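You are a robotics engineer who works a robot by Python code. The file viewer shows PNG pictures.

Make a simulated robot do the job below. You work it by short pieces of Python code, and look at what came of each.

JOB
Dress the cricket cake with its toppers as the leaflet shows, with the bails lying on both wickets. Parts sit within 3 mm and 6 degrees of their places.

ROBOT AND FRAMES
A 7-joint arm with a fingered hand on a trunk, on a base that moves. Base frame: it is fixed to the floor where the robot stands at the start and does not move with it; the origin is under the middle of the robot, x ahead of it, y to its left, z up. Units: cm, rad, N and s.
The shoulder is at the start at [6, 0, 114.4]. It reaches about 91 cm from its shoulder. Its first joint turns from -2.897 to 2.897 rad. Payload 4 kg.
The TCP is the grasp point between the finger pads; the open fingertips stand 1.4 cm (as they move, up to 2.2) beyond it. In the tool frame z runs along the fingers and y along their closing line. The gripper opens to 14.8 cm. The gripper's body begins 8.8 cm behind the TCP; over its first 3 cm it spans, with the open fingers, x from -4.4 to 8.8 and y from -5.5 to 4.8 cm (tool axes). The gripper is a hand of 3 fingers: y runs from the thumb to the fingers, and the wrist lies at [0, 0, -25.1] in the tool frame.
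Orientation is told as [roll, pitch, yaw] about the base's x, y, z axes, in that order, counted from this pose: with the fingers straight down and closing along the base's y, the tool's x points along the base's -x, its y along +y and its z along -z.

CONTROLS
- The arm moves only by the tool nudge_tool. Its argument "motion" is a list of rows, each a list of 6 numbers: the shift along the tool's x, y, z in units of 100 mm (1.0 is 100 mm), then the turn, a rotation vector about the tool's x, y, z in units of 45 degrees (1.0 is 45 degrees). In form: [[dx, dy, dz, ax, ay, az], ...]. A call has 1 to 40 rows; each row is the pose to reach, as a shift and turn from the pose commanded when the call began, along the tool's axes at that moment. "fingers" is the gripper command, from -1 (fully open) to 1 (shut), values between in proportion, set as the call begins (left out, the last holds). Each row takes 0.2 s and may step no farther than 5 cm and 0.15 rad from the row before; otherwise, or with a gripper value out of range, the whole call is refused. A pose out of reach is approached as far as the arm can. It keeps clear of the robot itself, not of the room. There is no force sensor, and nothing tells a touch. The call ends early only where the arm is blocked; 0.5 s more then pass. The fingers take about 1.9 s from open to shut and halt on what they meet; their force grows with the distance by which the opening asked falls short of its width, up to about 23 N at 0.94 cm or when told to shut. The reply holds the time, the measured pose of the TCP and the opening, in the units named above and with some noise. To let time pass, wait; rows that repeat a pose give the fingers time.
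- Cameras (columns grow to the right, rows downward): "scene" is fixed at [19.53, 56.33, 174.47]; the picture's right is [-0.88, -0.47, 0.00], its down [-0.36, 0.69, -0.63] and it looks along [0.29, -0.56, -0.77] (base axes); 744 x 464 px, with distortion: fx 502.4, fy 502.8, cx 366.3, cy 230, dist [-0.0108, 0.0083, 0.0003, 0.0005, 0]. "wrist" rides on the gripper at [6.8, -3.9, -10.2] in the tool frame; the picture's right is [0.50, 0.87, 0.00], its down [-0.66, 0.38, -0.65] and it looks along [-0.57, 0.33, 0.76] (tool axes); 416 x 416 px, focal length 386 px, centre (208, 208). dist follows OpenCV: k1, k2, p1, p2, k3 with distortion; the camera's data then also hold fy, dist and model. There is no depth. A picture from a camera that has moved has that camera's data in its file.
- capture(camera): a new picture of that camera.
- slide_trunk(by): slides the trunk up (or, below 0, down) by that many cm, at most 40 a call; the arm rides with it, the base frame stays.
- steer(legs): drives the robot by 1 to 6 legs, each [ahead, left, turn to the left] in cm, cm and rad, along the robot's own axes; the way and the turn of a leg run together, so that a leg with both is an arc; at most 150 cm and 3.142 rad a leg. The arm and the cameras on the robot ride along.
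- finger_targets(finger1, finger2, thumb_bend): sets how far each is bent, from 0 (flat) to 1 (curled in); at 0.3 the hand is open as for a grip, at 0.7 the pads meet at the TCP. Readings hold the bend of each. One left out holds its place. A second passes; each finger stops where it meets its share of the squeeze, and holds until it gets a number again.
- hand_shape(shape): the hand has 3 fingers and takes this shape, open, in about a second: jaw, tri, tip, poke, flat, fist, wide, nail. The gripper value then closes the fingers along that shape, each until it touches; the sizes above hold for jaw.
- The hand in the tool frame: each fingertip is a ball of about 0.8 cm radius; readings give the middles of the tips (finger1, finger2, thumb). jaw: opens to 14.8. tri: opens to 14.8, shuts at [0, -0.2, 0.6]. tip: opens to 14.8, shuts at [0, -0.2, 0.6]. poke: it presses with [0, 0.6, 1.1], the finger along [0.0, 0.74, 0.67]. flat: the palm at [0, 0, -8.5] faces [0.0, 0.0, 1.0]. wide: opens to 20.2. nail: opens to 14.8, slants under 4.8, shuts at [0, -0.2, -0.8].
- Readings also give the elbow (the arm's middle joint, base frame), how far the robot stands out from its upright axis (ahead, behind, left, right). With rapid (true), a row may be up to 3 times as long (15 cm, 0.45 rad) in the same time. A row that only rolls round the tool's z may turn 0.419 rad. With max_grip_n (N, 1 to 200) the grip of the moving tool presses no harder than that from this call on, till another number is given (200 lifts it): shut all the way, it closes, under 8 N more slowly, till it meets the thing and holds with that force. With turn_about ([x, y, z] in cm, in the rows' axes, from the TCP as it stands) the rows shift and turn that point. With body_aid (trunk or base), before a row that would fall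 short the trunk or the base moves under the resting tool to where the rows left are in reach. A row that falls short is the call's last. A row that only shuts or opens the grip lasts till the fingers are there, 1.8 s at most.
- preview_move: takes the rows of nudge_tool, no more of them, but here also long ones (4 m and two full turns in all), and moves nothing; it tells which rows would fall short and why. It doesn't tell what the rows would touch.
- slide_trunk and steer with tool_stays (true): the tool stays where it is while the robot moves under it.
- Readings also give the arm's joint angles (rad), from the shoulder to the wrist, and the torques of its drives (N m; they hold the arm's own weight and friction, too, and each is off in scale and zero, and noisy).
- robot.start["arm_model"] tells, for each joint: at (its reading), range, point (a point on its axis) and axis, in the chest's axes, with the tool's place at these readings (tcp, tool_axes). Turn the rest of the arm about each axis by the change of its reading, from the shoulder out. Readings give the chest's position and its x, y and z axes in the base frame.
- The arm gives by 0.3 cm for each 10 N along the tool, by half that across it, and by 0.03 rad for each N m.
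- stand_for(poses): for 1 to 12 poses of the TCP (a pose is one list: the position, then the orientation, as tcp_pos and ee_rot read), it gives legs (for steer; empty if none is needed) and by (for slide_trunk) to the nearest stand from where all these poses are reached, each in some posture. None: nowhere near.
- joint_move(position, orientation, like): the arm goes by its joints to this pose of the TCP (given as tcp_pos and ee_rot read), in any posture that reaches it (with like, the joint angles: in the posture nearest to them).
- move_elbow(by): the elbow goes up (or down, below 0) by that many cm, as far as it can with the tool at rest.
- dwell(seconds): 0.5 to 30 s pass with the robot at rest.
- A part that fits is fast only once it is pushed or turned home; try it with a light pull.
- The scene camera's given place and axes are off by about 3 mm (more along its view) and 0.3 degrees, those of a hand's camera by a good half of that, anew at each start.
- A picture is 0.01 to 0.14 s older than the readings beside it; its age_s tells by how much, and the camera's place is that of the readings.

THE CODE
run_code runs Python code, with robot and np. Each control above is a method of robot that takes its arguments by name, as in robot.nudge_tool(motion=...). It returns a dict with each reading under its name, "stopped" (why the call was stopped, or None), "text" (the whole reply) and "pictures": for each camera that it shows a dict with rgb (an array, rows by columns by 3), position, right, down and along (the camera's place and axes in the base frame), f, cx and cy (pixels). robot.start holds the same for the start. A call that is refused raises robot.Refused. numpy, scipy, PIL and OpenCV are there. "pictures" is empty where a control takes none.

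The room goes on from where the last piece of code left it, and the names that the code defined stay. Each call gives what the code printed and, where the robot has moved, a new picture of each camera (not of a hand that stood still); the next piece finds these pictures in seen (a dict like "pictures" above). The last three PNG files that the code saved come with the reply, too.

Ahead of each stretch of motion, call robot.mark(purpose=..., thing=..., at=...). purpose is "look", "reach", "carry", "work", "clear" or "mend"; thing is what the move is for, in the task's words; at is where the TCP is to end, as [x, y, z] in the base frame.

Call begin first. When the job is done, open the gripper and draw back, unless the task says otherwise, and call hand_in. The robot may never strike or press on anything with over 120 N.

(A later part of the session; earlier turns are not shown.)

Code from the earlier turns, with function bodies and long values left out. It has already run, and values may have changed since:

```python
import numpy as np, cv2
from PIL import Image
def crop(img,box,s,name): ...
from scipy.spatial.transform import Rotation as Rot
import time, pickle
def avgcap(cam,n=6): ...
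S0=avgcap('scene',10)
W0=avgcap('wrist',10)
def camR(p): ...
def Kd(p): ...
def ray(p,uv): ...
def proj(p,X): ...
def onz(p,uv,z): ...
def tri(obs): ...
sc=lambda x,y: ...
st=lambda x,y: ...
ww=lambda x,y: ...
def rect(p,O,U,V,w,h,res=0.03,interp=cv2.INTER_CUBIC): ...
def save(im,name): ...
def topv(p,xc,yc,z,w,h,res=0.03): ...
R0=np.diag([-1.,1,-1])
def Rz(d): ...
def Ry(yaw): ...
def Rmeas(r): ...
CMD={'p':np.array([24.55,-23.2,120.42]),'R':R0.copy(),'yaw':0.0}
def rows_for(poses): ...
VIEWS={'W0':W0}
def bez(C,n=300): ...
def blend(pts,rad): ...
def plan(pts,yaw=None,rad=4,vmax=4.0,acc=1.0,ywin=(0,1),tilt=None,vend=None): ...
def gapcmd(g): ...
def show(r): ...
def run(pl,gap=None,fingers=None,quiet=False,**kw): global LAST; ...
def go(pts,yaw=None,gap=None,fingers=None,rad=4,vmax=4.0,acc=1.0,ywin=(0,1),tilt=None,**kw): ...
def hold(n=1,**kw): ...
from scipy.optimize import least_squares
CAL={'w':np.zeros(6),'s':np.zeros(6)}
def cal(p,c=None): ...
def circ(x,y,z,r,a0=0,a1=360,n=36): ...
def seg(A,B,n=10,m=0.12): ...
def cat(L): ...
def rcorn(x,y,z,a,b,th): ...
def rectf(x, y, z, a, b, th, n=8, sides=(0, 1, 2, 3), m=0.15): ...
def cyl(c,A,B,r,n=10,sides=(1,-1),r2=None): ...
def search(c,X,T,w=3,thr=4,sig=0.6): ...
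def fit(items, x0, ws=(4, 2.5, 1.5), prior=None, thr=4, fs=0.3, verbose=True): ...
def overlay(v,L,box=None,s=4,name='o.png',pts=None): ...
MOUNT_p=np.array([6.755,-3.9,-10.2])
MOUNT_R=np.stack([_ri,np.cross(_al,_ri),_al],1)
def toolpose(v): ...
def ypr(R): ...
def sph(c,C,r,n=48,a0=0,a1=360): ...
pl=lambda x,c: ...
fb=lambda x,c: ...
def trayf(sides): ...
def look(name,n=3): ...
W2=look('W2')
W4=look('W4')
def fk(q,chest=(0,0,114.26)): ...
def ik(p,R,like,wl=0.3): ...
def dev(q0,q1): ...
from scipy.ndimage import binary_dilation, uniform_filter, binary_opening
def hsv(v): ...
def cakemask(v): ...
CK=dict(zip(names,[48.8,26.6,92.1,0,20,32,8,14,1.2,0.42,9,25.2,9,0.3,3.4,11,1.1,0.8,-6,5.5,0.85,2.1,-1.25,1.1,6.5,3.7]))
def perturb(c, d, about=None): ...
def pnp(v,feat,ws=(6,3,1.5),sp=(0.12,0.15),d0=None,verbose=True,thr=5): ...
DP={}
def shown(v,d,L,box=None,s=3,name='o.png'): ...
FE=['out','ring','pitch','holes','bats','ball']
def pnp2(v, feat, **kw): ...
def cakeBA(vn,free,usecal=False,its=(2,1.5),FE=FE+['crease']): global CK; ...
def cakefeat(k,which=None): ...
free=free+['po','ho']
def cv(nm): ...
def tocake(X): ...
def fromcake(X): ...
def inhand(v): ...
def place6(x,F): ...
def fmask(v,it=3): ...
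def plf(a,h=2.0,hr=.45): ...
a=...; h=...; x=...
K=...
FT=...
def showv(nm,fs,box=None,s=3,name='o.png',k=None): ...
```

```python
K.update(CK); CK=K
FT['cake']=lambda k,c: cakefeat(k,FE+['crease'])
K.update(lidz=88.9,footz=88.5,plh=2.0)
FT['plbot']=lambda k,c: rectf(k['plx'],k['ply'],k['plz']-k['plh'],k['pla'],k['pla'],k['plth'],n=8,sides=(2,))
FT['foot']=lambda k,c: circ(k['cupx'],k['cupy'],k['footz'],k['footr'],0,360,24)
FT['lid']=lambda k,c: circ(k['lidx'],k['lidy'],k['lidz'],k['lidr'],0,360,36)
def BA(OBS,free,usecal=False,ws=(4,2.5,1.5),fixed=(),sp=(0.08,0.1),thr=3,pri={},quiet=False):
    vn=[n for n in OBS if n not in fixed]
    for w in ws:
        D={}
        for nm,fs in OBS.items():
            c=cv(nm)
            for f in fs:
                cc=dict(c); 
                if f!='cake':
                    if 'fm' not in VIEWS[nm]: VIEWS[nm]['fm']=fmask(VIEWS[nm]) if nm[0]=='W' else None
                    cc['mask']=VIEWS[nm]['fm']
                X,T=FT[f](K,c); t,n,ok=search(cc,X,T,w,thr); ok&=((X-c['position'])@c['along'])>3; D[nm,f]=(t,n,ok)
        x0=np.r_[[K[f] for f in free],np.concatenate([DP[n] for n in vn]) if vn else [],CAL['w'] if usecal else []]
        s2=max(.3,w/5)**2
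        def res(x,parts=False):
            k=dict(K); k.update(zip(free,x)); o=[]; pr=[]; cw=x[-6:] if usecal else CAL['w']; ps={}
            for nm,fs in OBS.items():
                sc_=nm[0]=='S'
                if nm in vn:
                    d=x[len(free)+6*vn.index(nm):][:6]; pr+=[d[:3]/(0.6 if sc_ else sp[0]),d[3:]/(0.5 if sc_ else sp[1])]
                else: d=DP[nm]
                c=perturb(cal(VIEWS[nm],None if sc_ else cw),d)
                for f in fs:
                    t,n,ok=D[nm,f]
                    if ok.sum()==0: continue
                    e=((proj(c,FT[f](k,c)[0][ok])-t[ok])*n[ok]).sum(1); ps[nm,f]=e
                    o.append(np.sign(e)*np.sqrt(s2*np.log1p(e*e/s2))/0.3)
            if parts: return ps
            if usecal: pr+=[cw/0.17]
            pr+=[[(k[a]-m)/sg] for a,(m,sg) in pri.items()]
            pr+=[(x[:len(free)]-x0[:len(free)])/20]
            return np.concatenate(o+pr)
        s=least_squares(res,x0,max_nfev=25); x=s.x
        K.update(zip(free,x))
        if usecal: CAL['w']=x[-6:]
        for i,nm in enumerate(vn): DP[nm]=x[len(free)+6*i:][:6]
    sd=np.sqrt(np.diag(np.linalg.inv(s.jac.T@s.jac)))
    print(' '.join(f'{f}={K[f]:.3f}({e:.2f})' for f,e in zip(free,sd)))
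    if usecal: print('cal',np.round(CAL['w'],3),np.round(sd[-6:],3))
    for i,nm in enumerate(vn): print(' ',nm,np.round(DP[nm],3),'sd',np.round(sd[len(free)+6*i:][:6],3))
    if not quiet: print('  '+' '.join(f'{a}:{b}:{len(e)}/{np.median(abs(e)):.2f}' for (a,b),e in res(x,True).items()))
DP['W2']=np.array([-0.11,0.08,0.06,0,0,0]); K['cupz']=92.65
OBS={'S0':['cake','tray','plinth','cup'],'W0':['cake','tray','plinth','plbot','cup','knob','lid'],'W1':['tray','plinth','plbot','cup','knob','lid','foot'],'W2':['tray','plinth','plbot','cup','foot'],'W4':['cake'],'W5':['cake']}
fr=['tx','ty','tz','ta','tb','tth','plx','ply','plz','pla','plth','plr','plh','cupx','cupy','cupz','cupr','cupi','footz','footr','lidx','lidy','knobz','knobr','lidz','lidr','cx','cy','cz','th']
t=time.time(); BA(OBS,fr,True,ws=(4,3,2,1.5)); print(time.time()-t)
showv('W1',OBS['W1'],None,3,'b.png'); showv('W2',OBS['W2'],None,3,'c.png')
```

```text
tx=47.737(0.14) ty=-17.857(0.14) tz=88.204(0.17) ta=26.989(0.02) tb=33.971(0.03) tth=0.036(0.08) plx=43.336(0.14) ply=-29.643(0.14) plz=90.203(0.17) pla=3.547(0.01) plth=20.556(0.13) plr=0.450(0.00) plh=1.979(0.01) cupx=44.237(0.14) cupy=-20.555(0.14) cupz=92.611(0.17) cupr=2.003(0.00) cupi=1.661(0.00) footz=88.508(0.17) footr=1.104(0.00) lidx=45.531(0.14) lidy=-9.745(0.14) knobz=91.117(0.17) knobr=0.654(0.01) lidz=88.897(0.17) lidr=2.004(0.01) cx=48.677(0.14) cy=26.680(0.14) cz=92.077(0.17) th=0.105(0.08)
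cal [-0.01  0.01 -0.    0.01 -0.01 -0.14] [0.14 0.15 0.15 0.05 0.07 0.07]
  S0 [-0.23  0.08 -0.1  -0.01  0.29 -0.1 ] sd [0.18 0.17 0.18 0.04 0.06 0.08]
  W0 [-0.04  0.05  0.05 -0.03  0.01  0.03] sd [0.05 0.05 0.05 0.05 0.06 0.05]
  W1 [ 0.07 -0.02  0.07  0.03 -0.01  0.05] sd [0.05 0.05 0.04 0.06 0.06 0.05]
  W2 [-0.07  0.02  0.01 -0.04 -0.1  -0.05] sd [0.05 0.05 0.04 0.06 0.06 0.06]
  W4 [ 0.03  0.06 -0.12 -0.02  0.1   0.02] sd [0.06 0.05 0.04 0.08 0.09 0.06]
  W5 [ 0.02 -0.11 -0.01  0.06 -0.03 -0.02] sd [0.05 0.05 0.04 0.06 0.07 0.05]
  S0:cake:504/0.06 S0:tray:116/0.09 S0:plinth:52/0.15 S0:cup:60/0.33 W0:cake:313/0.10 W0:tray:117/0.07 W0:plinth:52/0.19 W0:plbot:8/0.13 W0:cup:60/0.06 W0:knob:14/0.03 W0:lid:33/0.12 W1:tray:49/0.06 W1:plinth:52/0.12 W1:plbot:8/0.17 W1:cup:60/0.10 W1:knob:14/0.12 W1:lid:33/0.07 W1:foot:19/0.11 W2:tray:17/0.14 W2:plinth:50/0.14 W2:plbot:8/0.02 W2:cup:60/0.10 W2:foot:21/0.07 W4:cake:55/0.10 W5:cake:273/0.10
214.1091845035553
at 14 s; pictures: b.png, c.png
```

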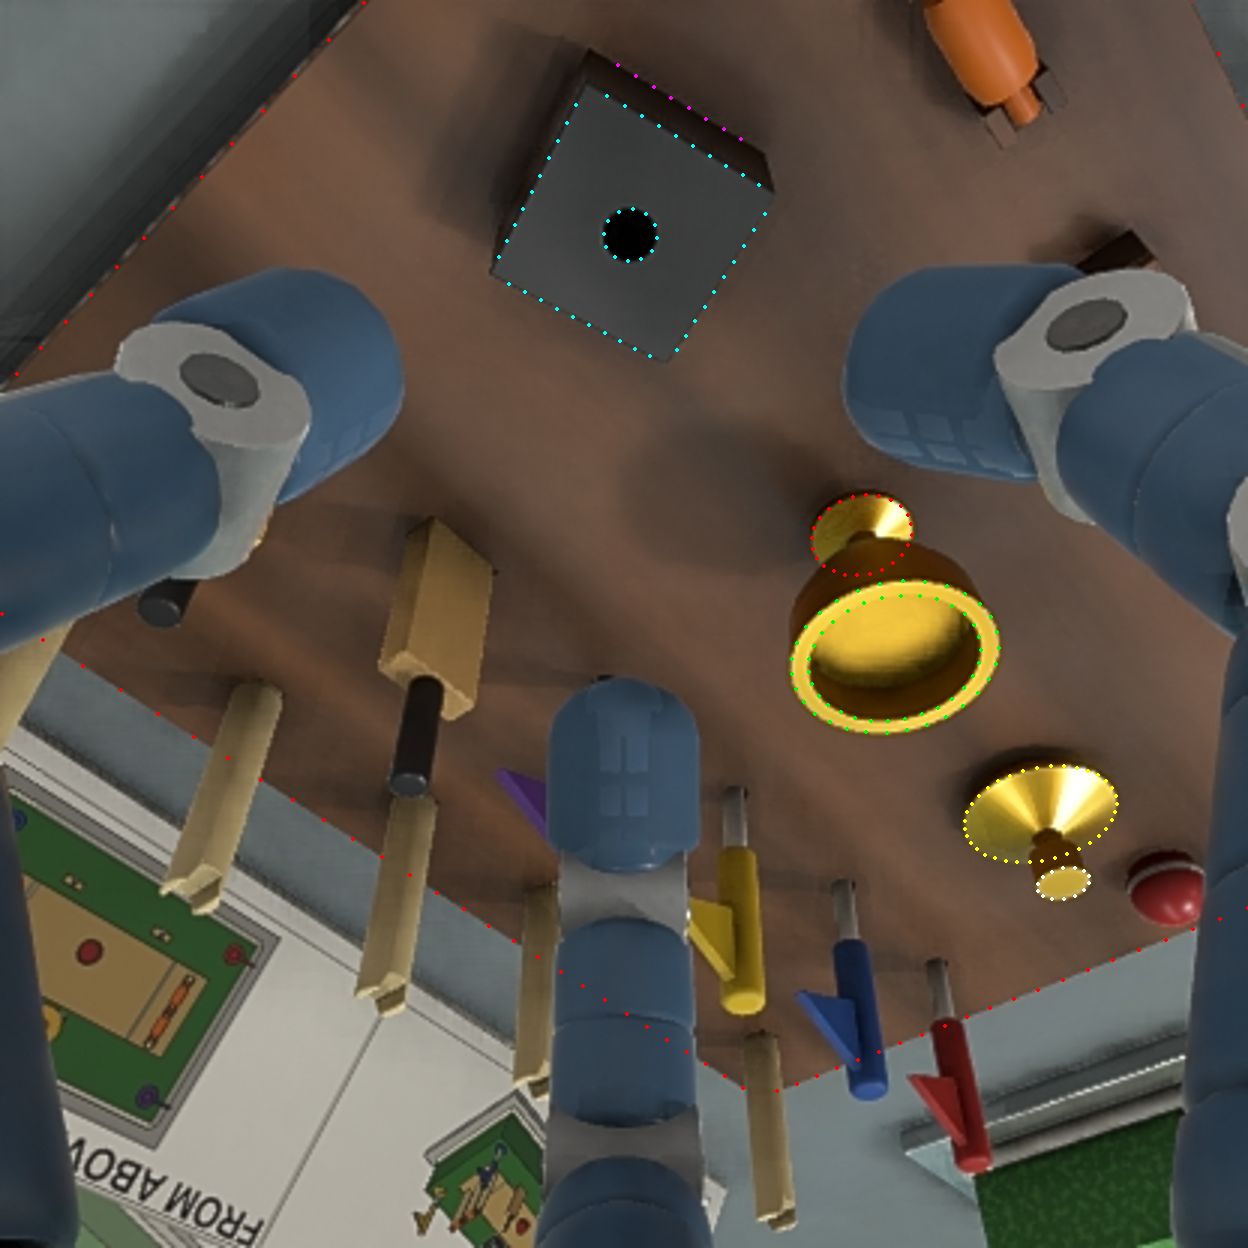

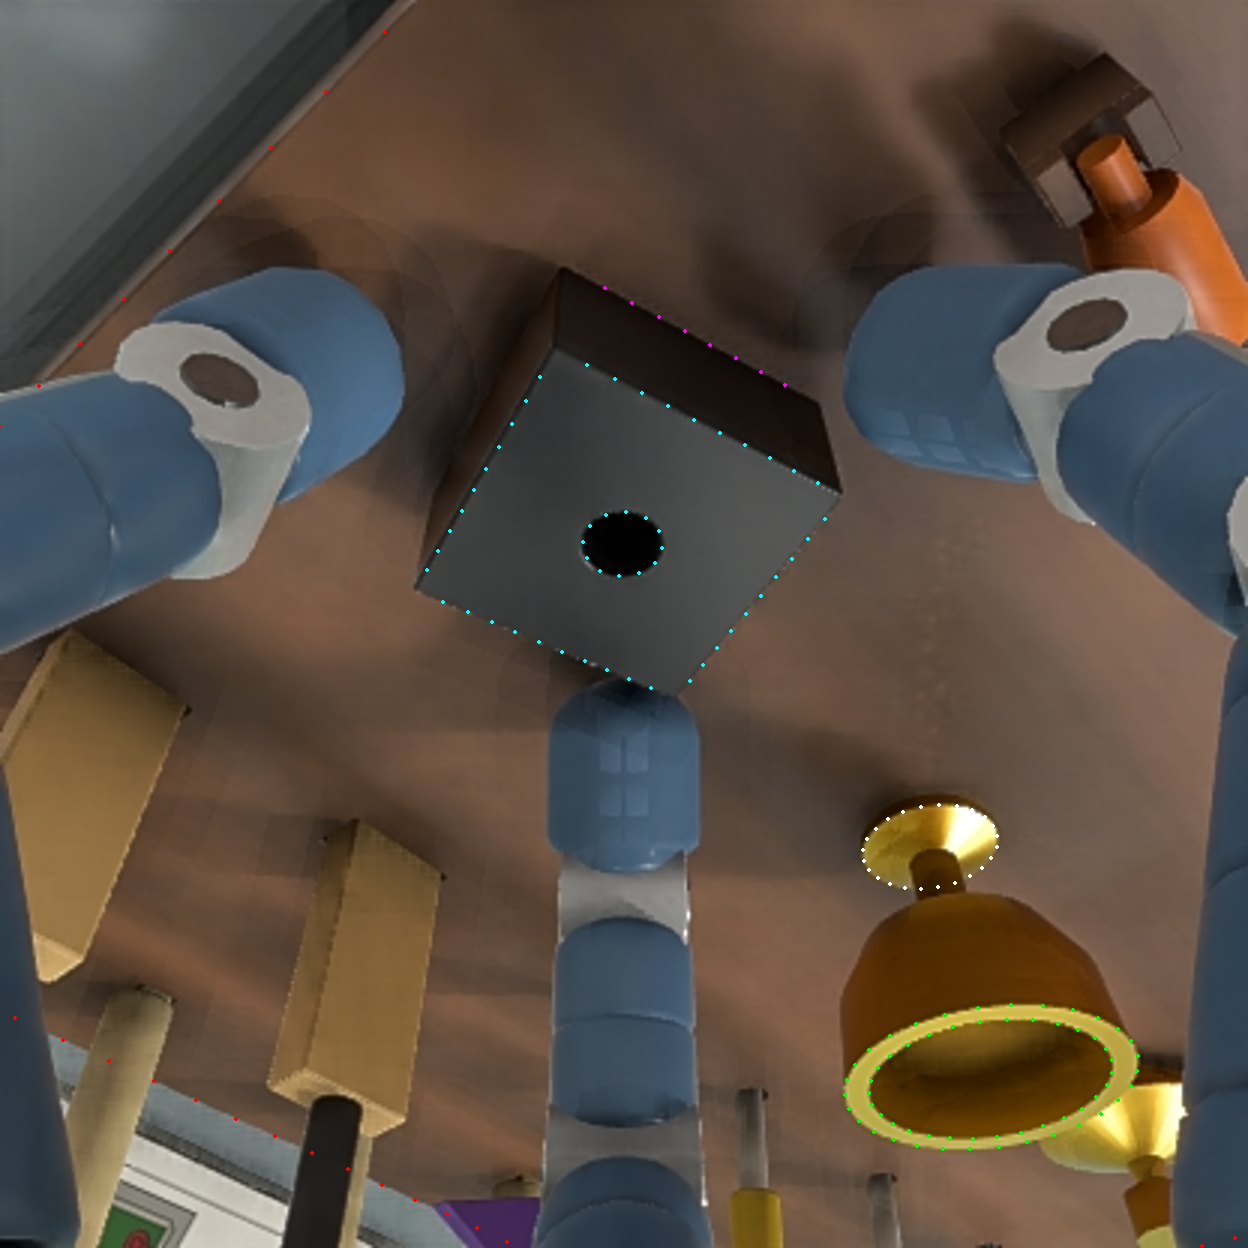

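```python
import os; print(os.cpu_count())
try:
    from threadpoolctl import threadpool_limits; threadpool_limits(1)
except Exception as e: print(e)
cv2.setNumThreads(1)
def inhand(v):
    q={k:v[k] for k in('rgb','f','cx','cy')}; R=R0@MOUNT_R
    q['position']=R0@MOUNT_p; q['right'],q['down'],q['along']=R.T; return q
def safe_go(pts,yaw=None,gap=None,fingers=None,rad=4,vmax=4.0,acc=1.0,ywin=(0,1),tilt=None,**kw):
    pl_=plan(pts,yaw,rad,vmax,acc,ywin,tilt)
    sub=pl_ if len(pl_)<=40 else pl_[::-2][::-1]
    tx=robot.preview_move(motion=rows_for([(c[0],c[1]) for c in sub]))['text']
    if not tx.startswith('every row'): raise RuntimeError(tx)
    r=run(pl_,gap,fingers,**kw)
    if r['stopped'] or any('out of reach' in k for k in r): raise RuntimeError(r['text'])
    return r
robot.mark(purpose='carry',thing='plinth',at=[55.29,26.53,93.8])
r=safe_go([[55.29,26.53,103],[55.29,26.53,94.8]],yaw=-0.45,rad=6,acc=0.8)
W6=look('W6'); W6['mask']=cakemask(W6); t=time.time(); DP['W6']=pnp2(W6,cakefeat(K,FE),rg=0.3); print(time.time()-t)
shown(W6,DP['W6'],[cakefeat(K)],(0,0,416,300),3.5,'o.png')
```

```text
2
No module named 'threadpoolctl'
t 17.6 stop None tcp [55.31, 26.6, 94.74] cmd [55.29 26.53 94.8 ] rot [ 0.1  0.1 -0.4] gap 3.67 
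  tips [[2.29, 1.26, 0.52], [-2.24, 1.31, 0.48], [-0.04, -2.22, 0.49]] bend [0.6, 0.6, 0.61] 
  q [-0.836, 0.892, -0.578, 1.344, 0.51, 1.054, -1.384] tau [-0.33, -16.07, -3.47, -3.49, -0.07, 0.06, 0.06] chest [0.07, 0.1, 114.33]
W6 tool [55.112, 26.689, 94.695] [-0.06, 0.01, -0.43] spread [0. 0. 0.]
  pnp [0.073, 0.0, 0.123, -0.011, -0.014, 0.052] n 29 med 0.05 inl 1.0
1.0253396034240723
at 18 s; pictures: scene, wrist, o.png
```

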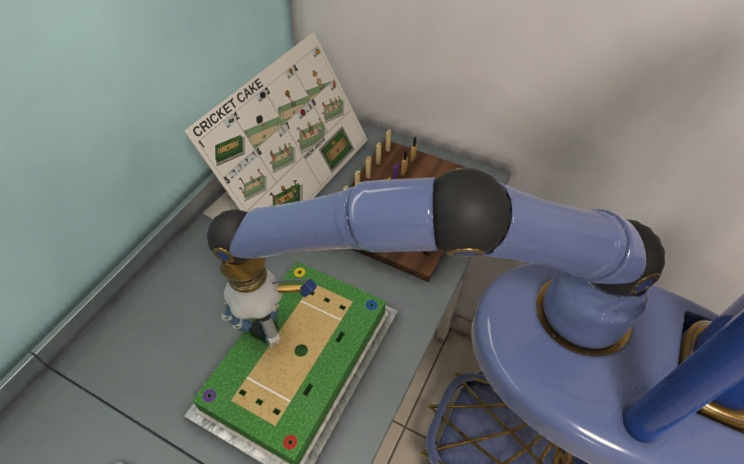

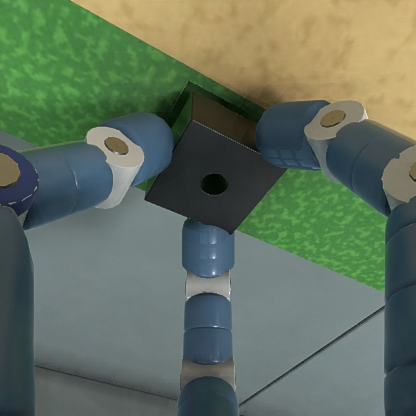

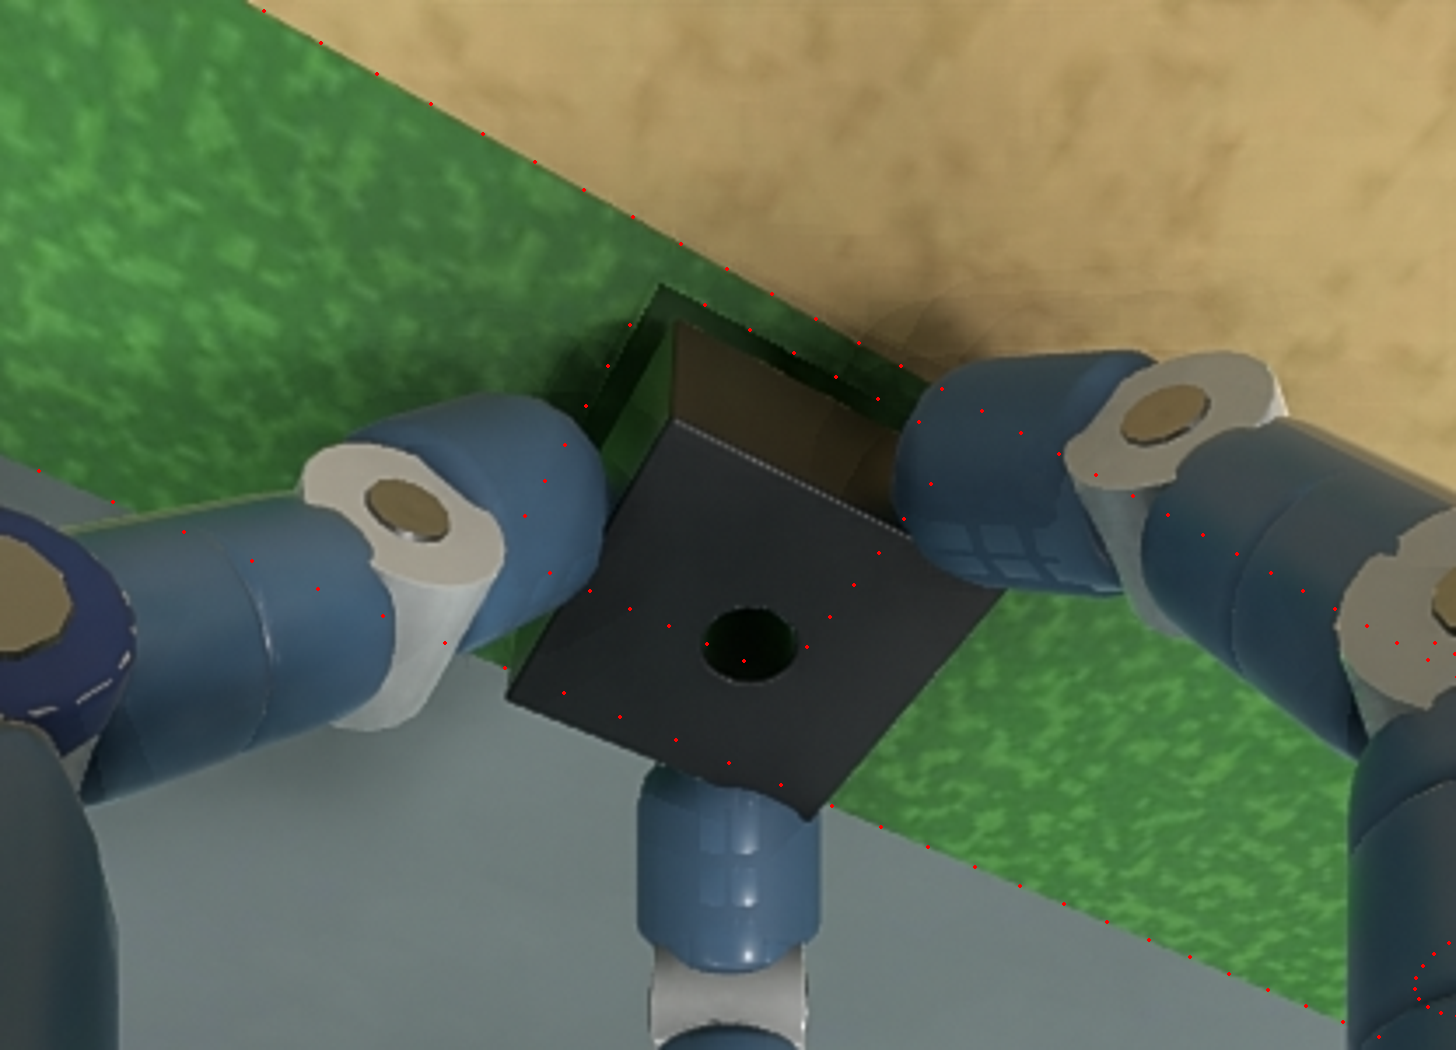

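```python
c=cv('W6'); print('tool',c['tp'])
rc=lambda x,c: cat([seg(fromcake([x[0],-1.7,0]),fromcake([x[0],0.7,0]),12,0),seg(fromcake([4.9,x[1],0]),fromcake([6.3,x[1],0]),10,0)])
def raw(c): 
    q=dict(c); q['mask']=None; return q
_cal=cal
def cal(p,c=None):
    if p.get('done'): return p
    return _cal(p,c)
def cv(nm):
    q=perturb(cal(VIEWS[nm]),DP[nm]); q['done']=True; return q
c=raw(cv('W6')); xr=fit([(c,rc)],[4.75,-1.85],ws=(2.5,1.5),thr=2)
def plw(x,c): return place6(np.r_[x[:3],0,0,x[3]],cat([rectf(0,0,0,3.55,3.55,0,n=16,m=.05),circ(0,0,0,.45,n=16),rectf(0,0,-1.98,3.55,3.55,0,n=12,sides=(2,3),m=.05)]))
c['mask']=fmask(c); xw=fit([(c,plw)],np.r_[c['tp']+[-.02,.2,-.13],0],ws=(3,2,1.5),thr=2)
print('plinth top in cake frame',tocake(xw[:3]),'yaw',xw[3]-K['th'],' recess centre',xr+1.85)
overlay(c,[rc(xr,0),plw(xw,0)],(140,60,290,200),8,'o.png')
```

```text
tool [55.19 26.69 94.82]
  fit [4.758, -1.787] n 22 med|r| 0.08 inl 1.0
  fit [55.141, 26.861, 94.751, 0.464] n 74 med|r| 0.1 inl 0.91
plinth top in cake frame [6.46 0.17 2.67] yaw 0.3589735574729608  recess centre [6.61 0.06]
at 18 s; pictures: o.png
```

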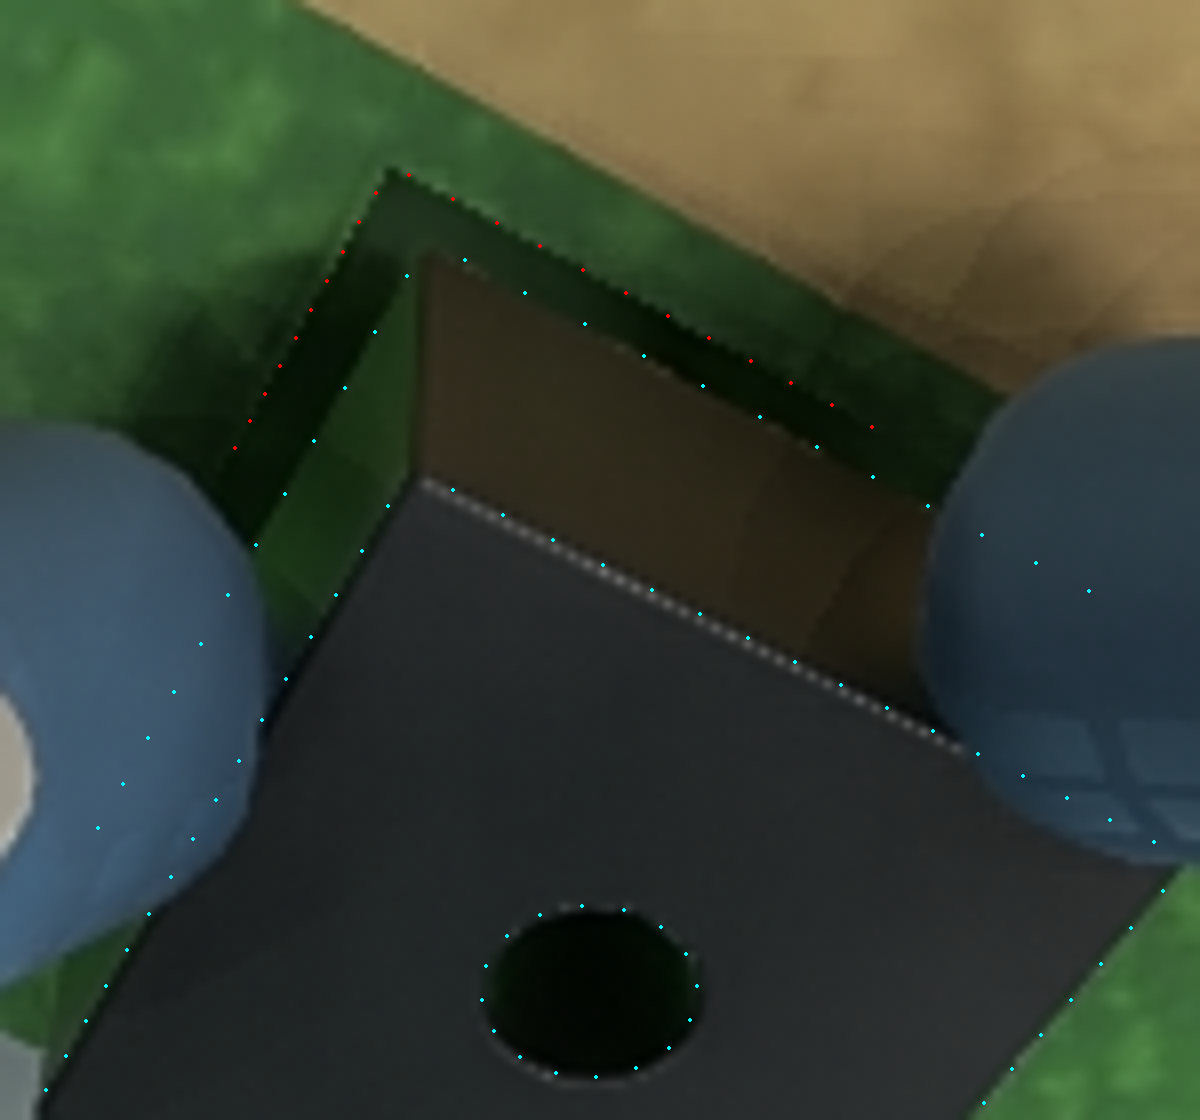

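```python
r=safe_go([CMD['p']+[.15,-.11,-.55]],yaw=-0.75,acc=0.3)
W7=look('W7'); W7['mask']=cakemask(W7); DP['W7']=pnp2(W7,cakefeat(K,FE),rg=0.3)
c=raw(cv('W7')); print(c['tp']); xr=fit([(c,rc)],[4.75,-1.8],ws=(2,1.5),thr=2)
c['mask']=fmask(c); xw=fit([(c,plw)],np.r_[c['tp']+[-.04,.18,-.07],0],ws=(2,1.5),thr=2)
print('plinth top in cake frame',tocake(xw[:3]),'yaw',xw[3]-K['th'],' recess centre',xr+1.85)
overlay(c,[rc(xr,0),plw(xw,0)],(140,60,290,200),8,'o.png')
```

```text
t 18.7 stop None tcp [55.49, 26.45, 94.14] cmd [55.44 26.42 94.25] rot [ 0.1  0.1 -0.4] gap 3.61 
  tips [[2.29, 1.26, 0.52], [-2.24, 1.31, 0.48], [-0.04, -2.22, 0.49]] bend [0.6, 0.6, 0.61] 
  q [-0.829, 0.902, -0.572, 1.342, 0.513, 1.045, -1.389] tau [-0.15, -15.14, -2.97, -3.51, 0.02, 0.0, 0.12] chest [0.08, 0.1, 114.32]
W7 tool [55.358, 26.56, 94.34] [0.01, 0.01, -0.36] spread [0. 0. 0.]
  pnp [0.012, 0.0, -0.06, -0.064, 0.011, -0.009] n 29 med 0.07 inl 0.97
[55.37 26.56 94.28]
  fit [4.764, -1.802] n 22 med|r| 0.13 inl 1.0
  fit [55.323, 26.725, 94.201, -0.14] n 74 med|r| 0.22 inl 0.91
plinth top in cake frame [6.65 0.03 2.12] yaw -0.2445243160967549  recess centre [6.61 0.05]
at 19 s; pictures: scene, wrist, o.png
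```

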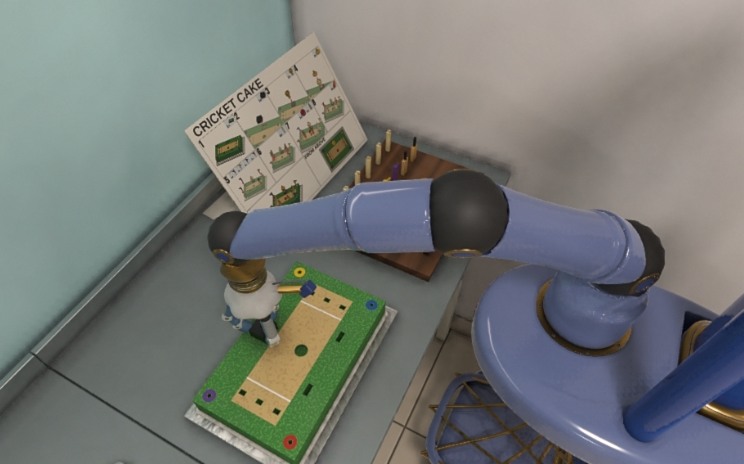

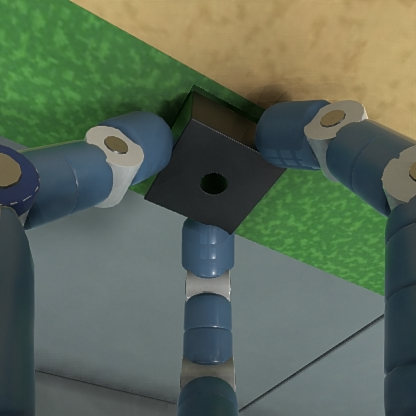

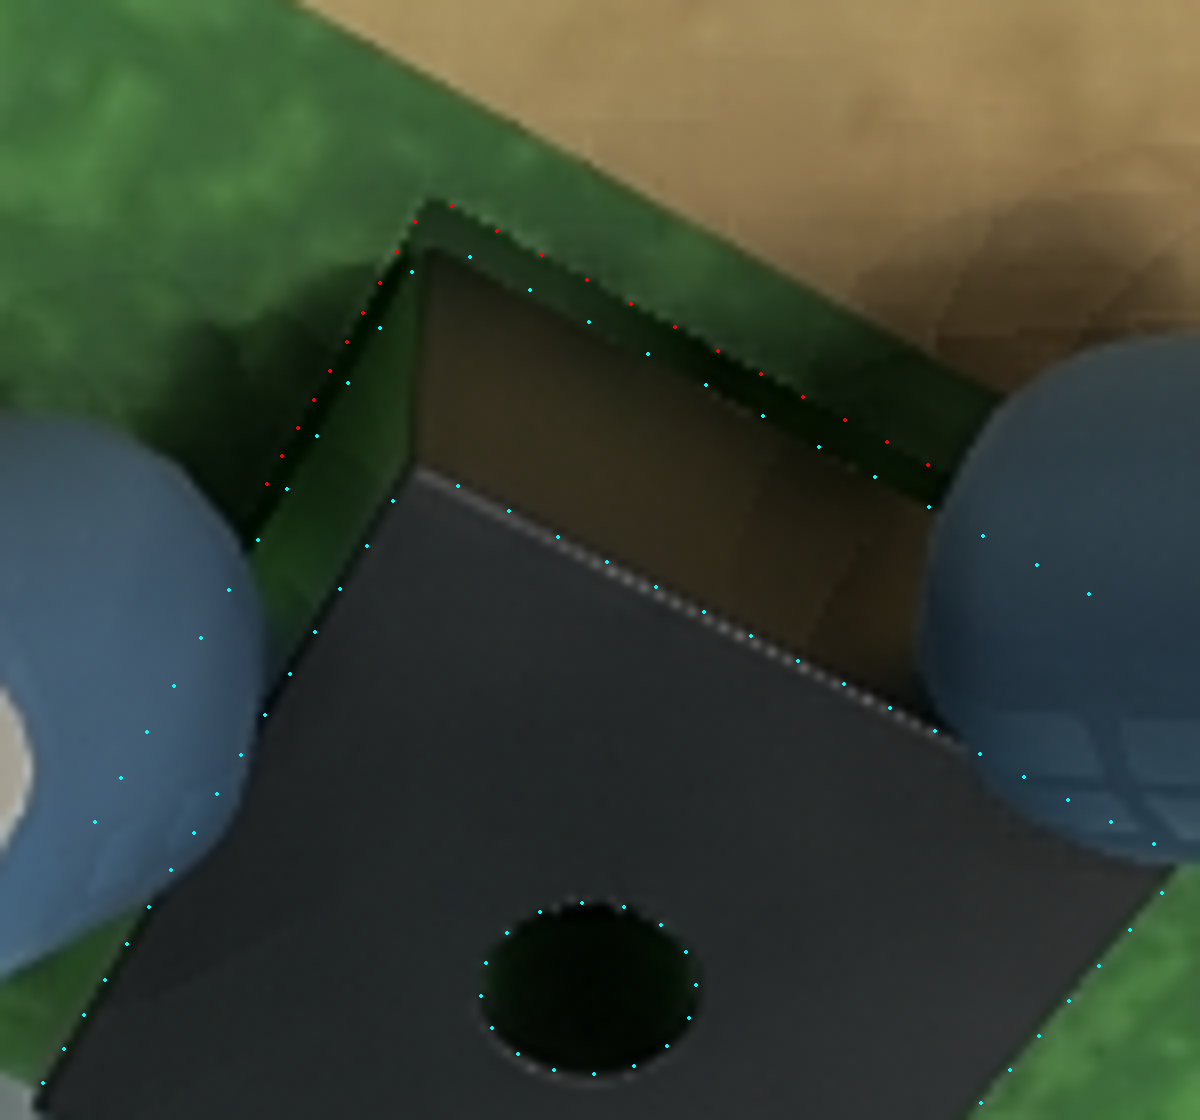

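```python
robot.mark(purpose='work',thing='plinth',at=[55.41,26.43,93.6])
r=safe_go([CMD['p']+[-.03,.01,-.14],CMD['p']+[-.03,.01,-.65]],acc=0.12,rad=0.05)
W8=look('W8'); W8['mask']=cakemask(W8); DP['W8']=pnp2(W8,cakefeat(K,FE),rg=0.3)
c=raw(cv('W8')); print(c['tp'])
def plw(x,c): return place6(x,cat([rectf(0,0,0,3.55,3.55,0,n=16,m=.05),circ(0,0,0,.45,n=16)]))
c['mask']=fmask(c); xw=fit([(c,plw)],np.r_[c['tp']+[-.04,.18,-.07],0,0,0],ws=(3,2,1.5),thr=2)
print('plinth top in cake frame',tocake(xw[:3]))
overlay(c,[rc(xr,0),plw(xw,0)],(140,60,290,240),7,'o.png')
```

```text
t 20.0 stop None tcp [55.34, 26.47, 93.61] cmd [55.41 26.43 93.6 ] rot [ 0.1  0.1 -0.5] gap 3.59 
  tips [[2.29, 1.26, 0.52], [-2.24, 1.31, 0.48], [-0.04, -2.22, 0.49]] bend [0.6, 0.61, 0.61] 
  q [-0.826, 0.913, -0.565, 1.342, 0.515, 1.033, -1.391] tau [0.12, -14.98, -3.13, -3.84, -0.06, -0.06, 0.08] chest [0.06, 0.1, 114.33]
W8 tool [55.338, 26.607, 93.692] [-0.07, 0.03, -0.43] spread [0. 0. 0.]
  pnp [0.04, 0.0, -0.028, -0.032, 0.008, 0.019] n 28 med 0.04 inl 1.0
[55.38 26.61 93.66]
  fit [55.37, 26.807, 93.535, 0.255, -1.108, -0.67] n 60 med|r| 0.21 inl 0.93
plinth top in cake frame [6.69 0.11 1.46]
at 20 s; pictures: scene, wrist, o.png
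```

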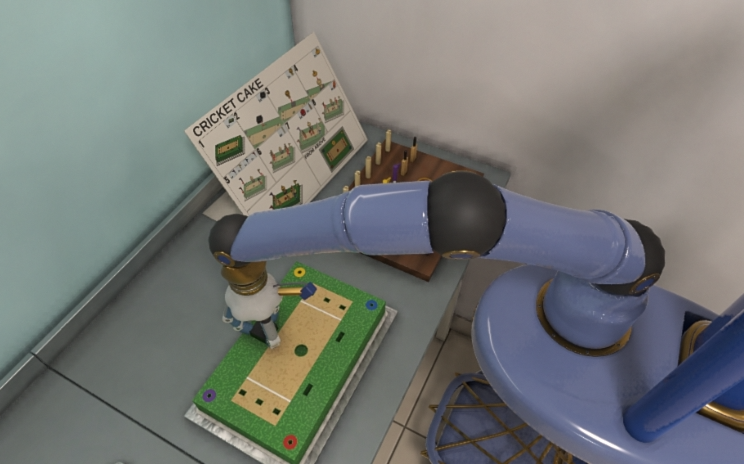

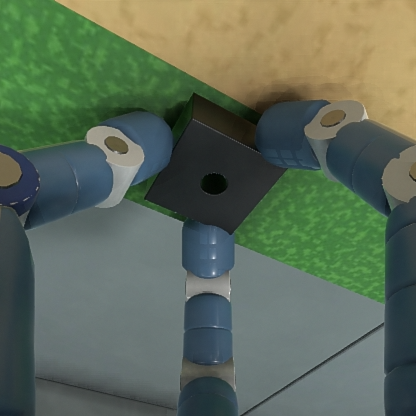

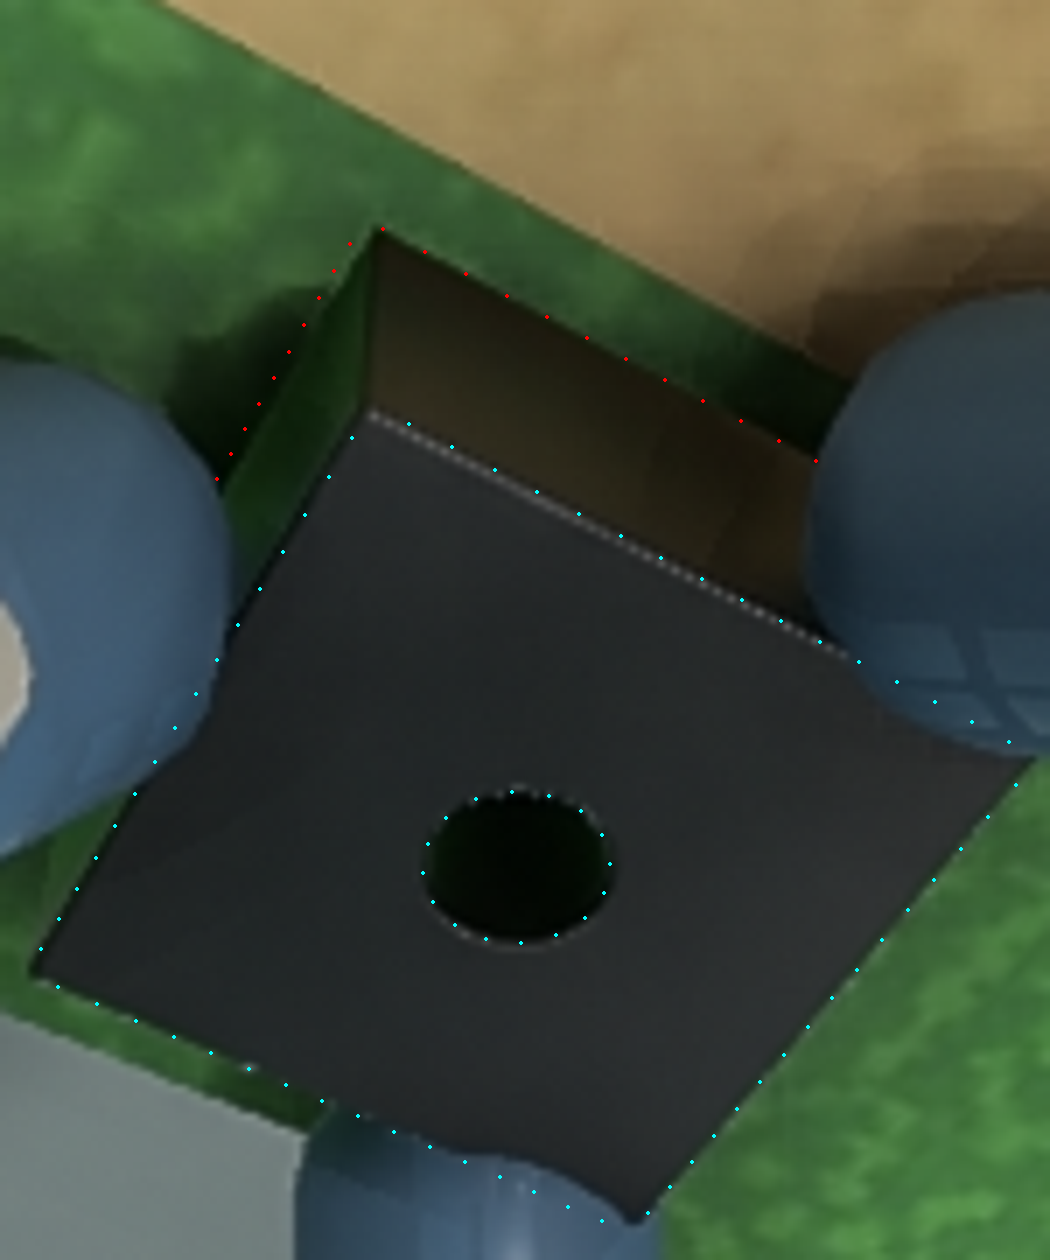

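```python
r=safe_go([CMD['p']+[0,0,-.22]],acc=0.12)
W9=look('W9'); W9['mask']=cakemask(W9); DP['W9']=pnp2(W9,cakefeat(K,FE),rg=0.3)
c=raw(cv('W9')); print(c['tp'])
c['mask']=fmask(c); xw=fit([(c,plw)],np.r_[c['tp']+[-.04,.18,-.07],0,0,0],ws=(3,2,1.5),thr=2)
print('plinth top in cake frame',tocake(xw[:3]))
def side(vs,box,s,name='o.png'):
    ims=[np.array(Image.fromarray(v['rgb'][box[1]:box[3],box[0]:box[2]]).resize(((box[2]-box[0])*s,(box[3]-box[1])*s),Image.BICUBIC)) for v in vs]
    save(np.hstack(ims),name)
side([W8,W9],(130,60,290,260),5)
```

```text
t 20.8 stop None tcp [55.35, 26.48, 93.56] cmd [55.41 26.43 93.38] rot [ 0.1  0.1 -0.5] gap 3.59 
  tips [[2.29, 1.26, 0.52], [-2.24, 1.31, 0.48], [-0.04, -2.22, 0.49]] bend [0.6, 0.61, 0.61] 
  q [-0.826, 0.913, -0.565, 1.342, 0.517, 1.031, -1.391] tau [0.19, -13.17, -2.14, -2.59, 0.06, -0.13, -0.02] chest [0.04, 0.08, 114.33]
W9 tool [55.344, 26.615, 93.648] [-0.03, 0.0, -0.43] spread [0. 0. 0.]
  pnp [-0.0, -0.0, 0.0, 0.0, 0.0, 0.0] n 29 med 0.25 inl 0.55
[55.34 26.61 93.65]
  fit [55.329, 26.811, 93.565, 0.126, -0.68, -0.553] n 59 med|r| 0.17 inl 0.92
plinth top in cake frame [6.65 0.12 1.49]
at 21 s; pictures: scene, wrist, o.png
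```

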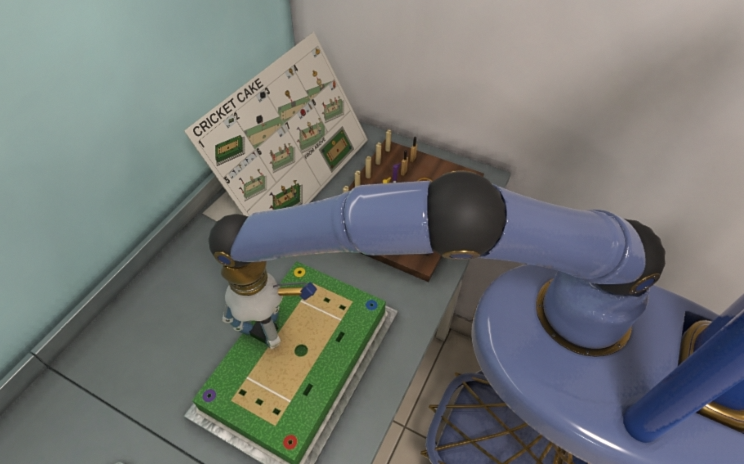

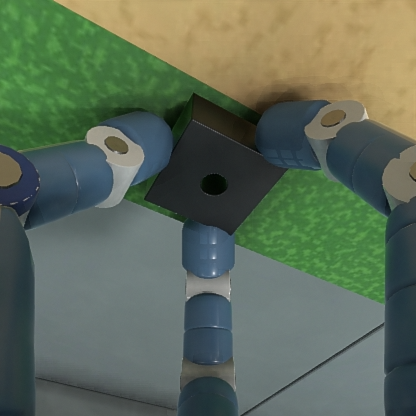

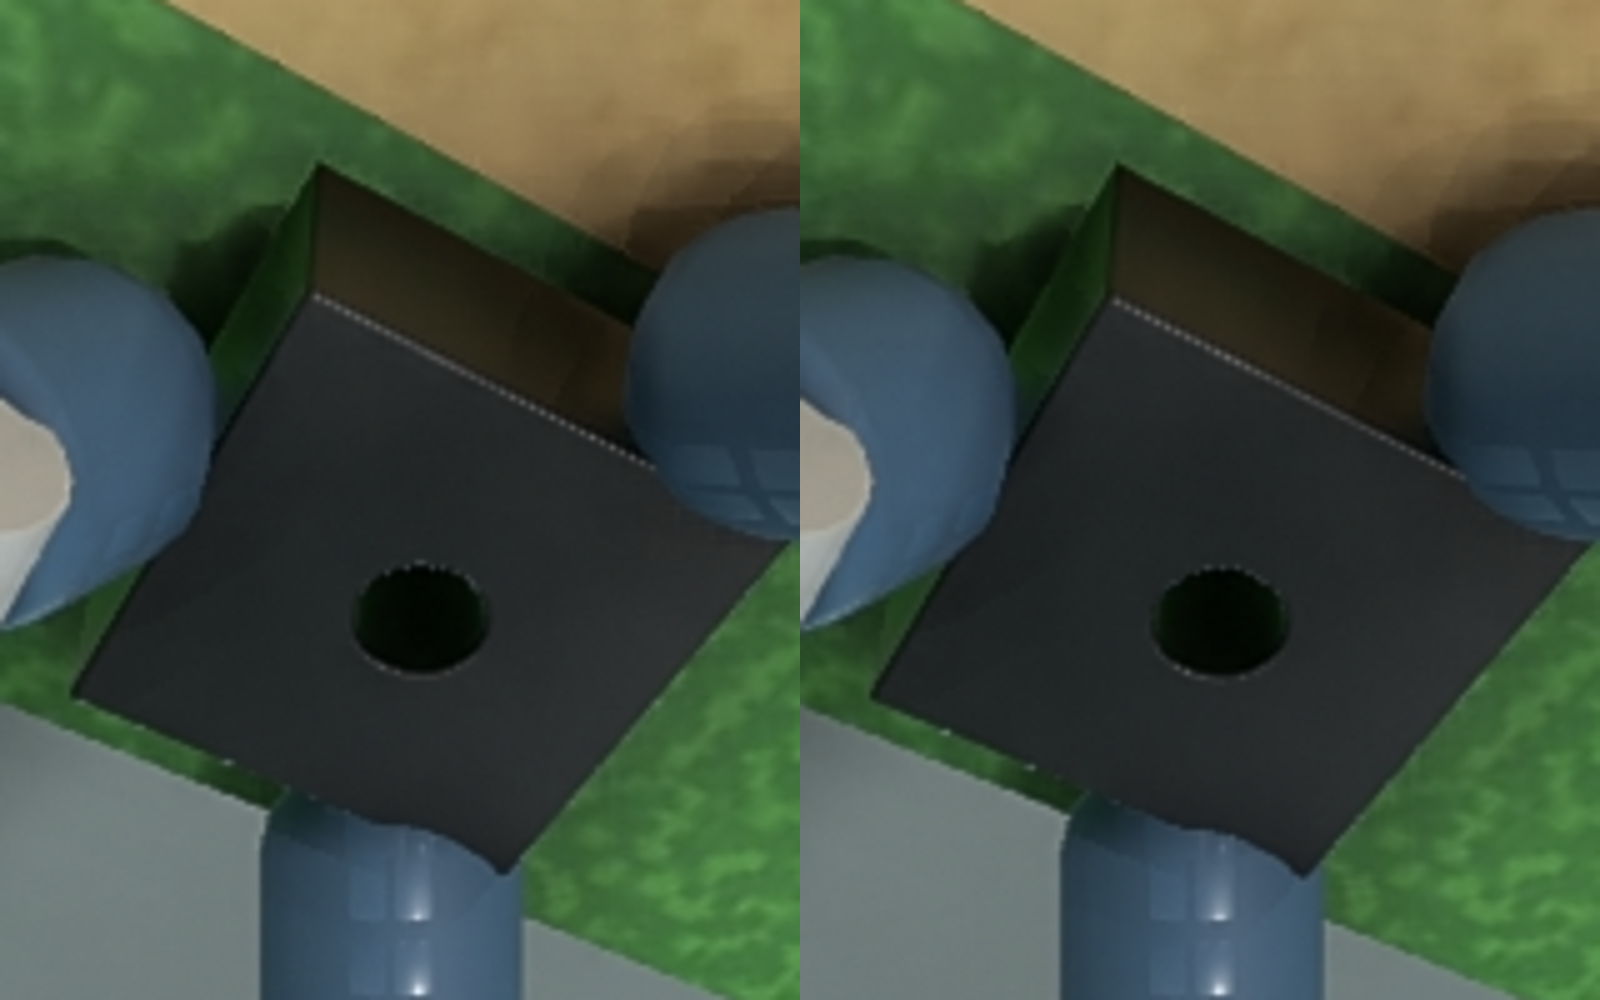

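```python
def shift(a,b,mask):
    # image shift of the masked region between two views
    A=cv2.cvtColor(a['rgb'],cv2.COLOR_RGB2GRAY).astype(np.float32); B=cv2.cvtColor(b['rgb'],cv2.COLOR_RGB2GRAY).astype(np.float32)
    M=np.eye(2,3,dtype=np.float32); cc,M=cv2.findTransformECC(A,B,M,cv2.MOTION_TRANSLATION,(3,100,1e-6),mask.astype(np.uint8),3); return M[:,2],cc
r=safe_go([CMD['p']+[0,0,.37]],acc=0.15)
W10=look('W10'); W10['mask']=cakemask(W10); DP['W10']=pnp2(W10,cakefeat(K,FE),rg=0.3)
c=raw(cv('W10')); print(c['tp'])
c['mask']=fmask(c); xw=fit([(c,plw)],np.r_[c['tp']+[-.04,.18,-.07],0,0,0],ws=(3,2,1.5),thr=2)
print('plinth top in cake frame',tocake(xw[:3]))
side([W9,W10],(130,60,290,260),5)
```

```text
t 21.7 stop None tcp [55.54, 26.33, 93.69] cmd [55.41 26.43 93.75] rot [-0.1  0.1 -0.5] gap 3.62 
  tips [[2.29, 1.26, 0.52], [-2.24, 1.31, 0.48], [-0.04, -2.22, 0.49]] bend [0.6, 0.6, 0.61] 
  q [-0.826, 0.909, -0.565, 1.342, 0.513, 1.037, -1.388] tau [-0.08, -15.9, -3.46, -3.78, -0.14, 0.05, 0.06] chest [0.07, 0.1, 114.32]
W10 tool [55.273, 26.5, 93.833] [-0.06, 0.11, -0.41] spread [0. 0. 0.]
  pnp [0.095, 0.0, -0.009, -0.063, 0.005, 0.005] n 29 med 0.07 inl 1.0
[55.37 26.5  93.82]
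  fit [55.343, 26.704, 93.702, -0.095, -0.449, -0.277] n 60 med|r| 0.13 inl 0.85
plinth top in cake frame [6.67 0.01 1.63]
at 22 s; pictures: scene, wrist, o.png
```

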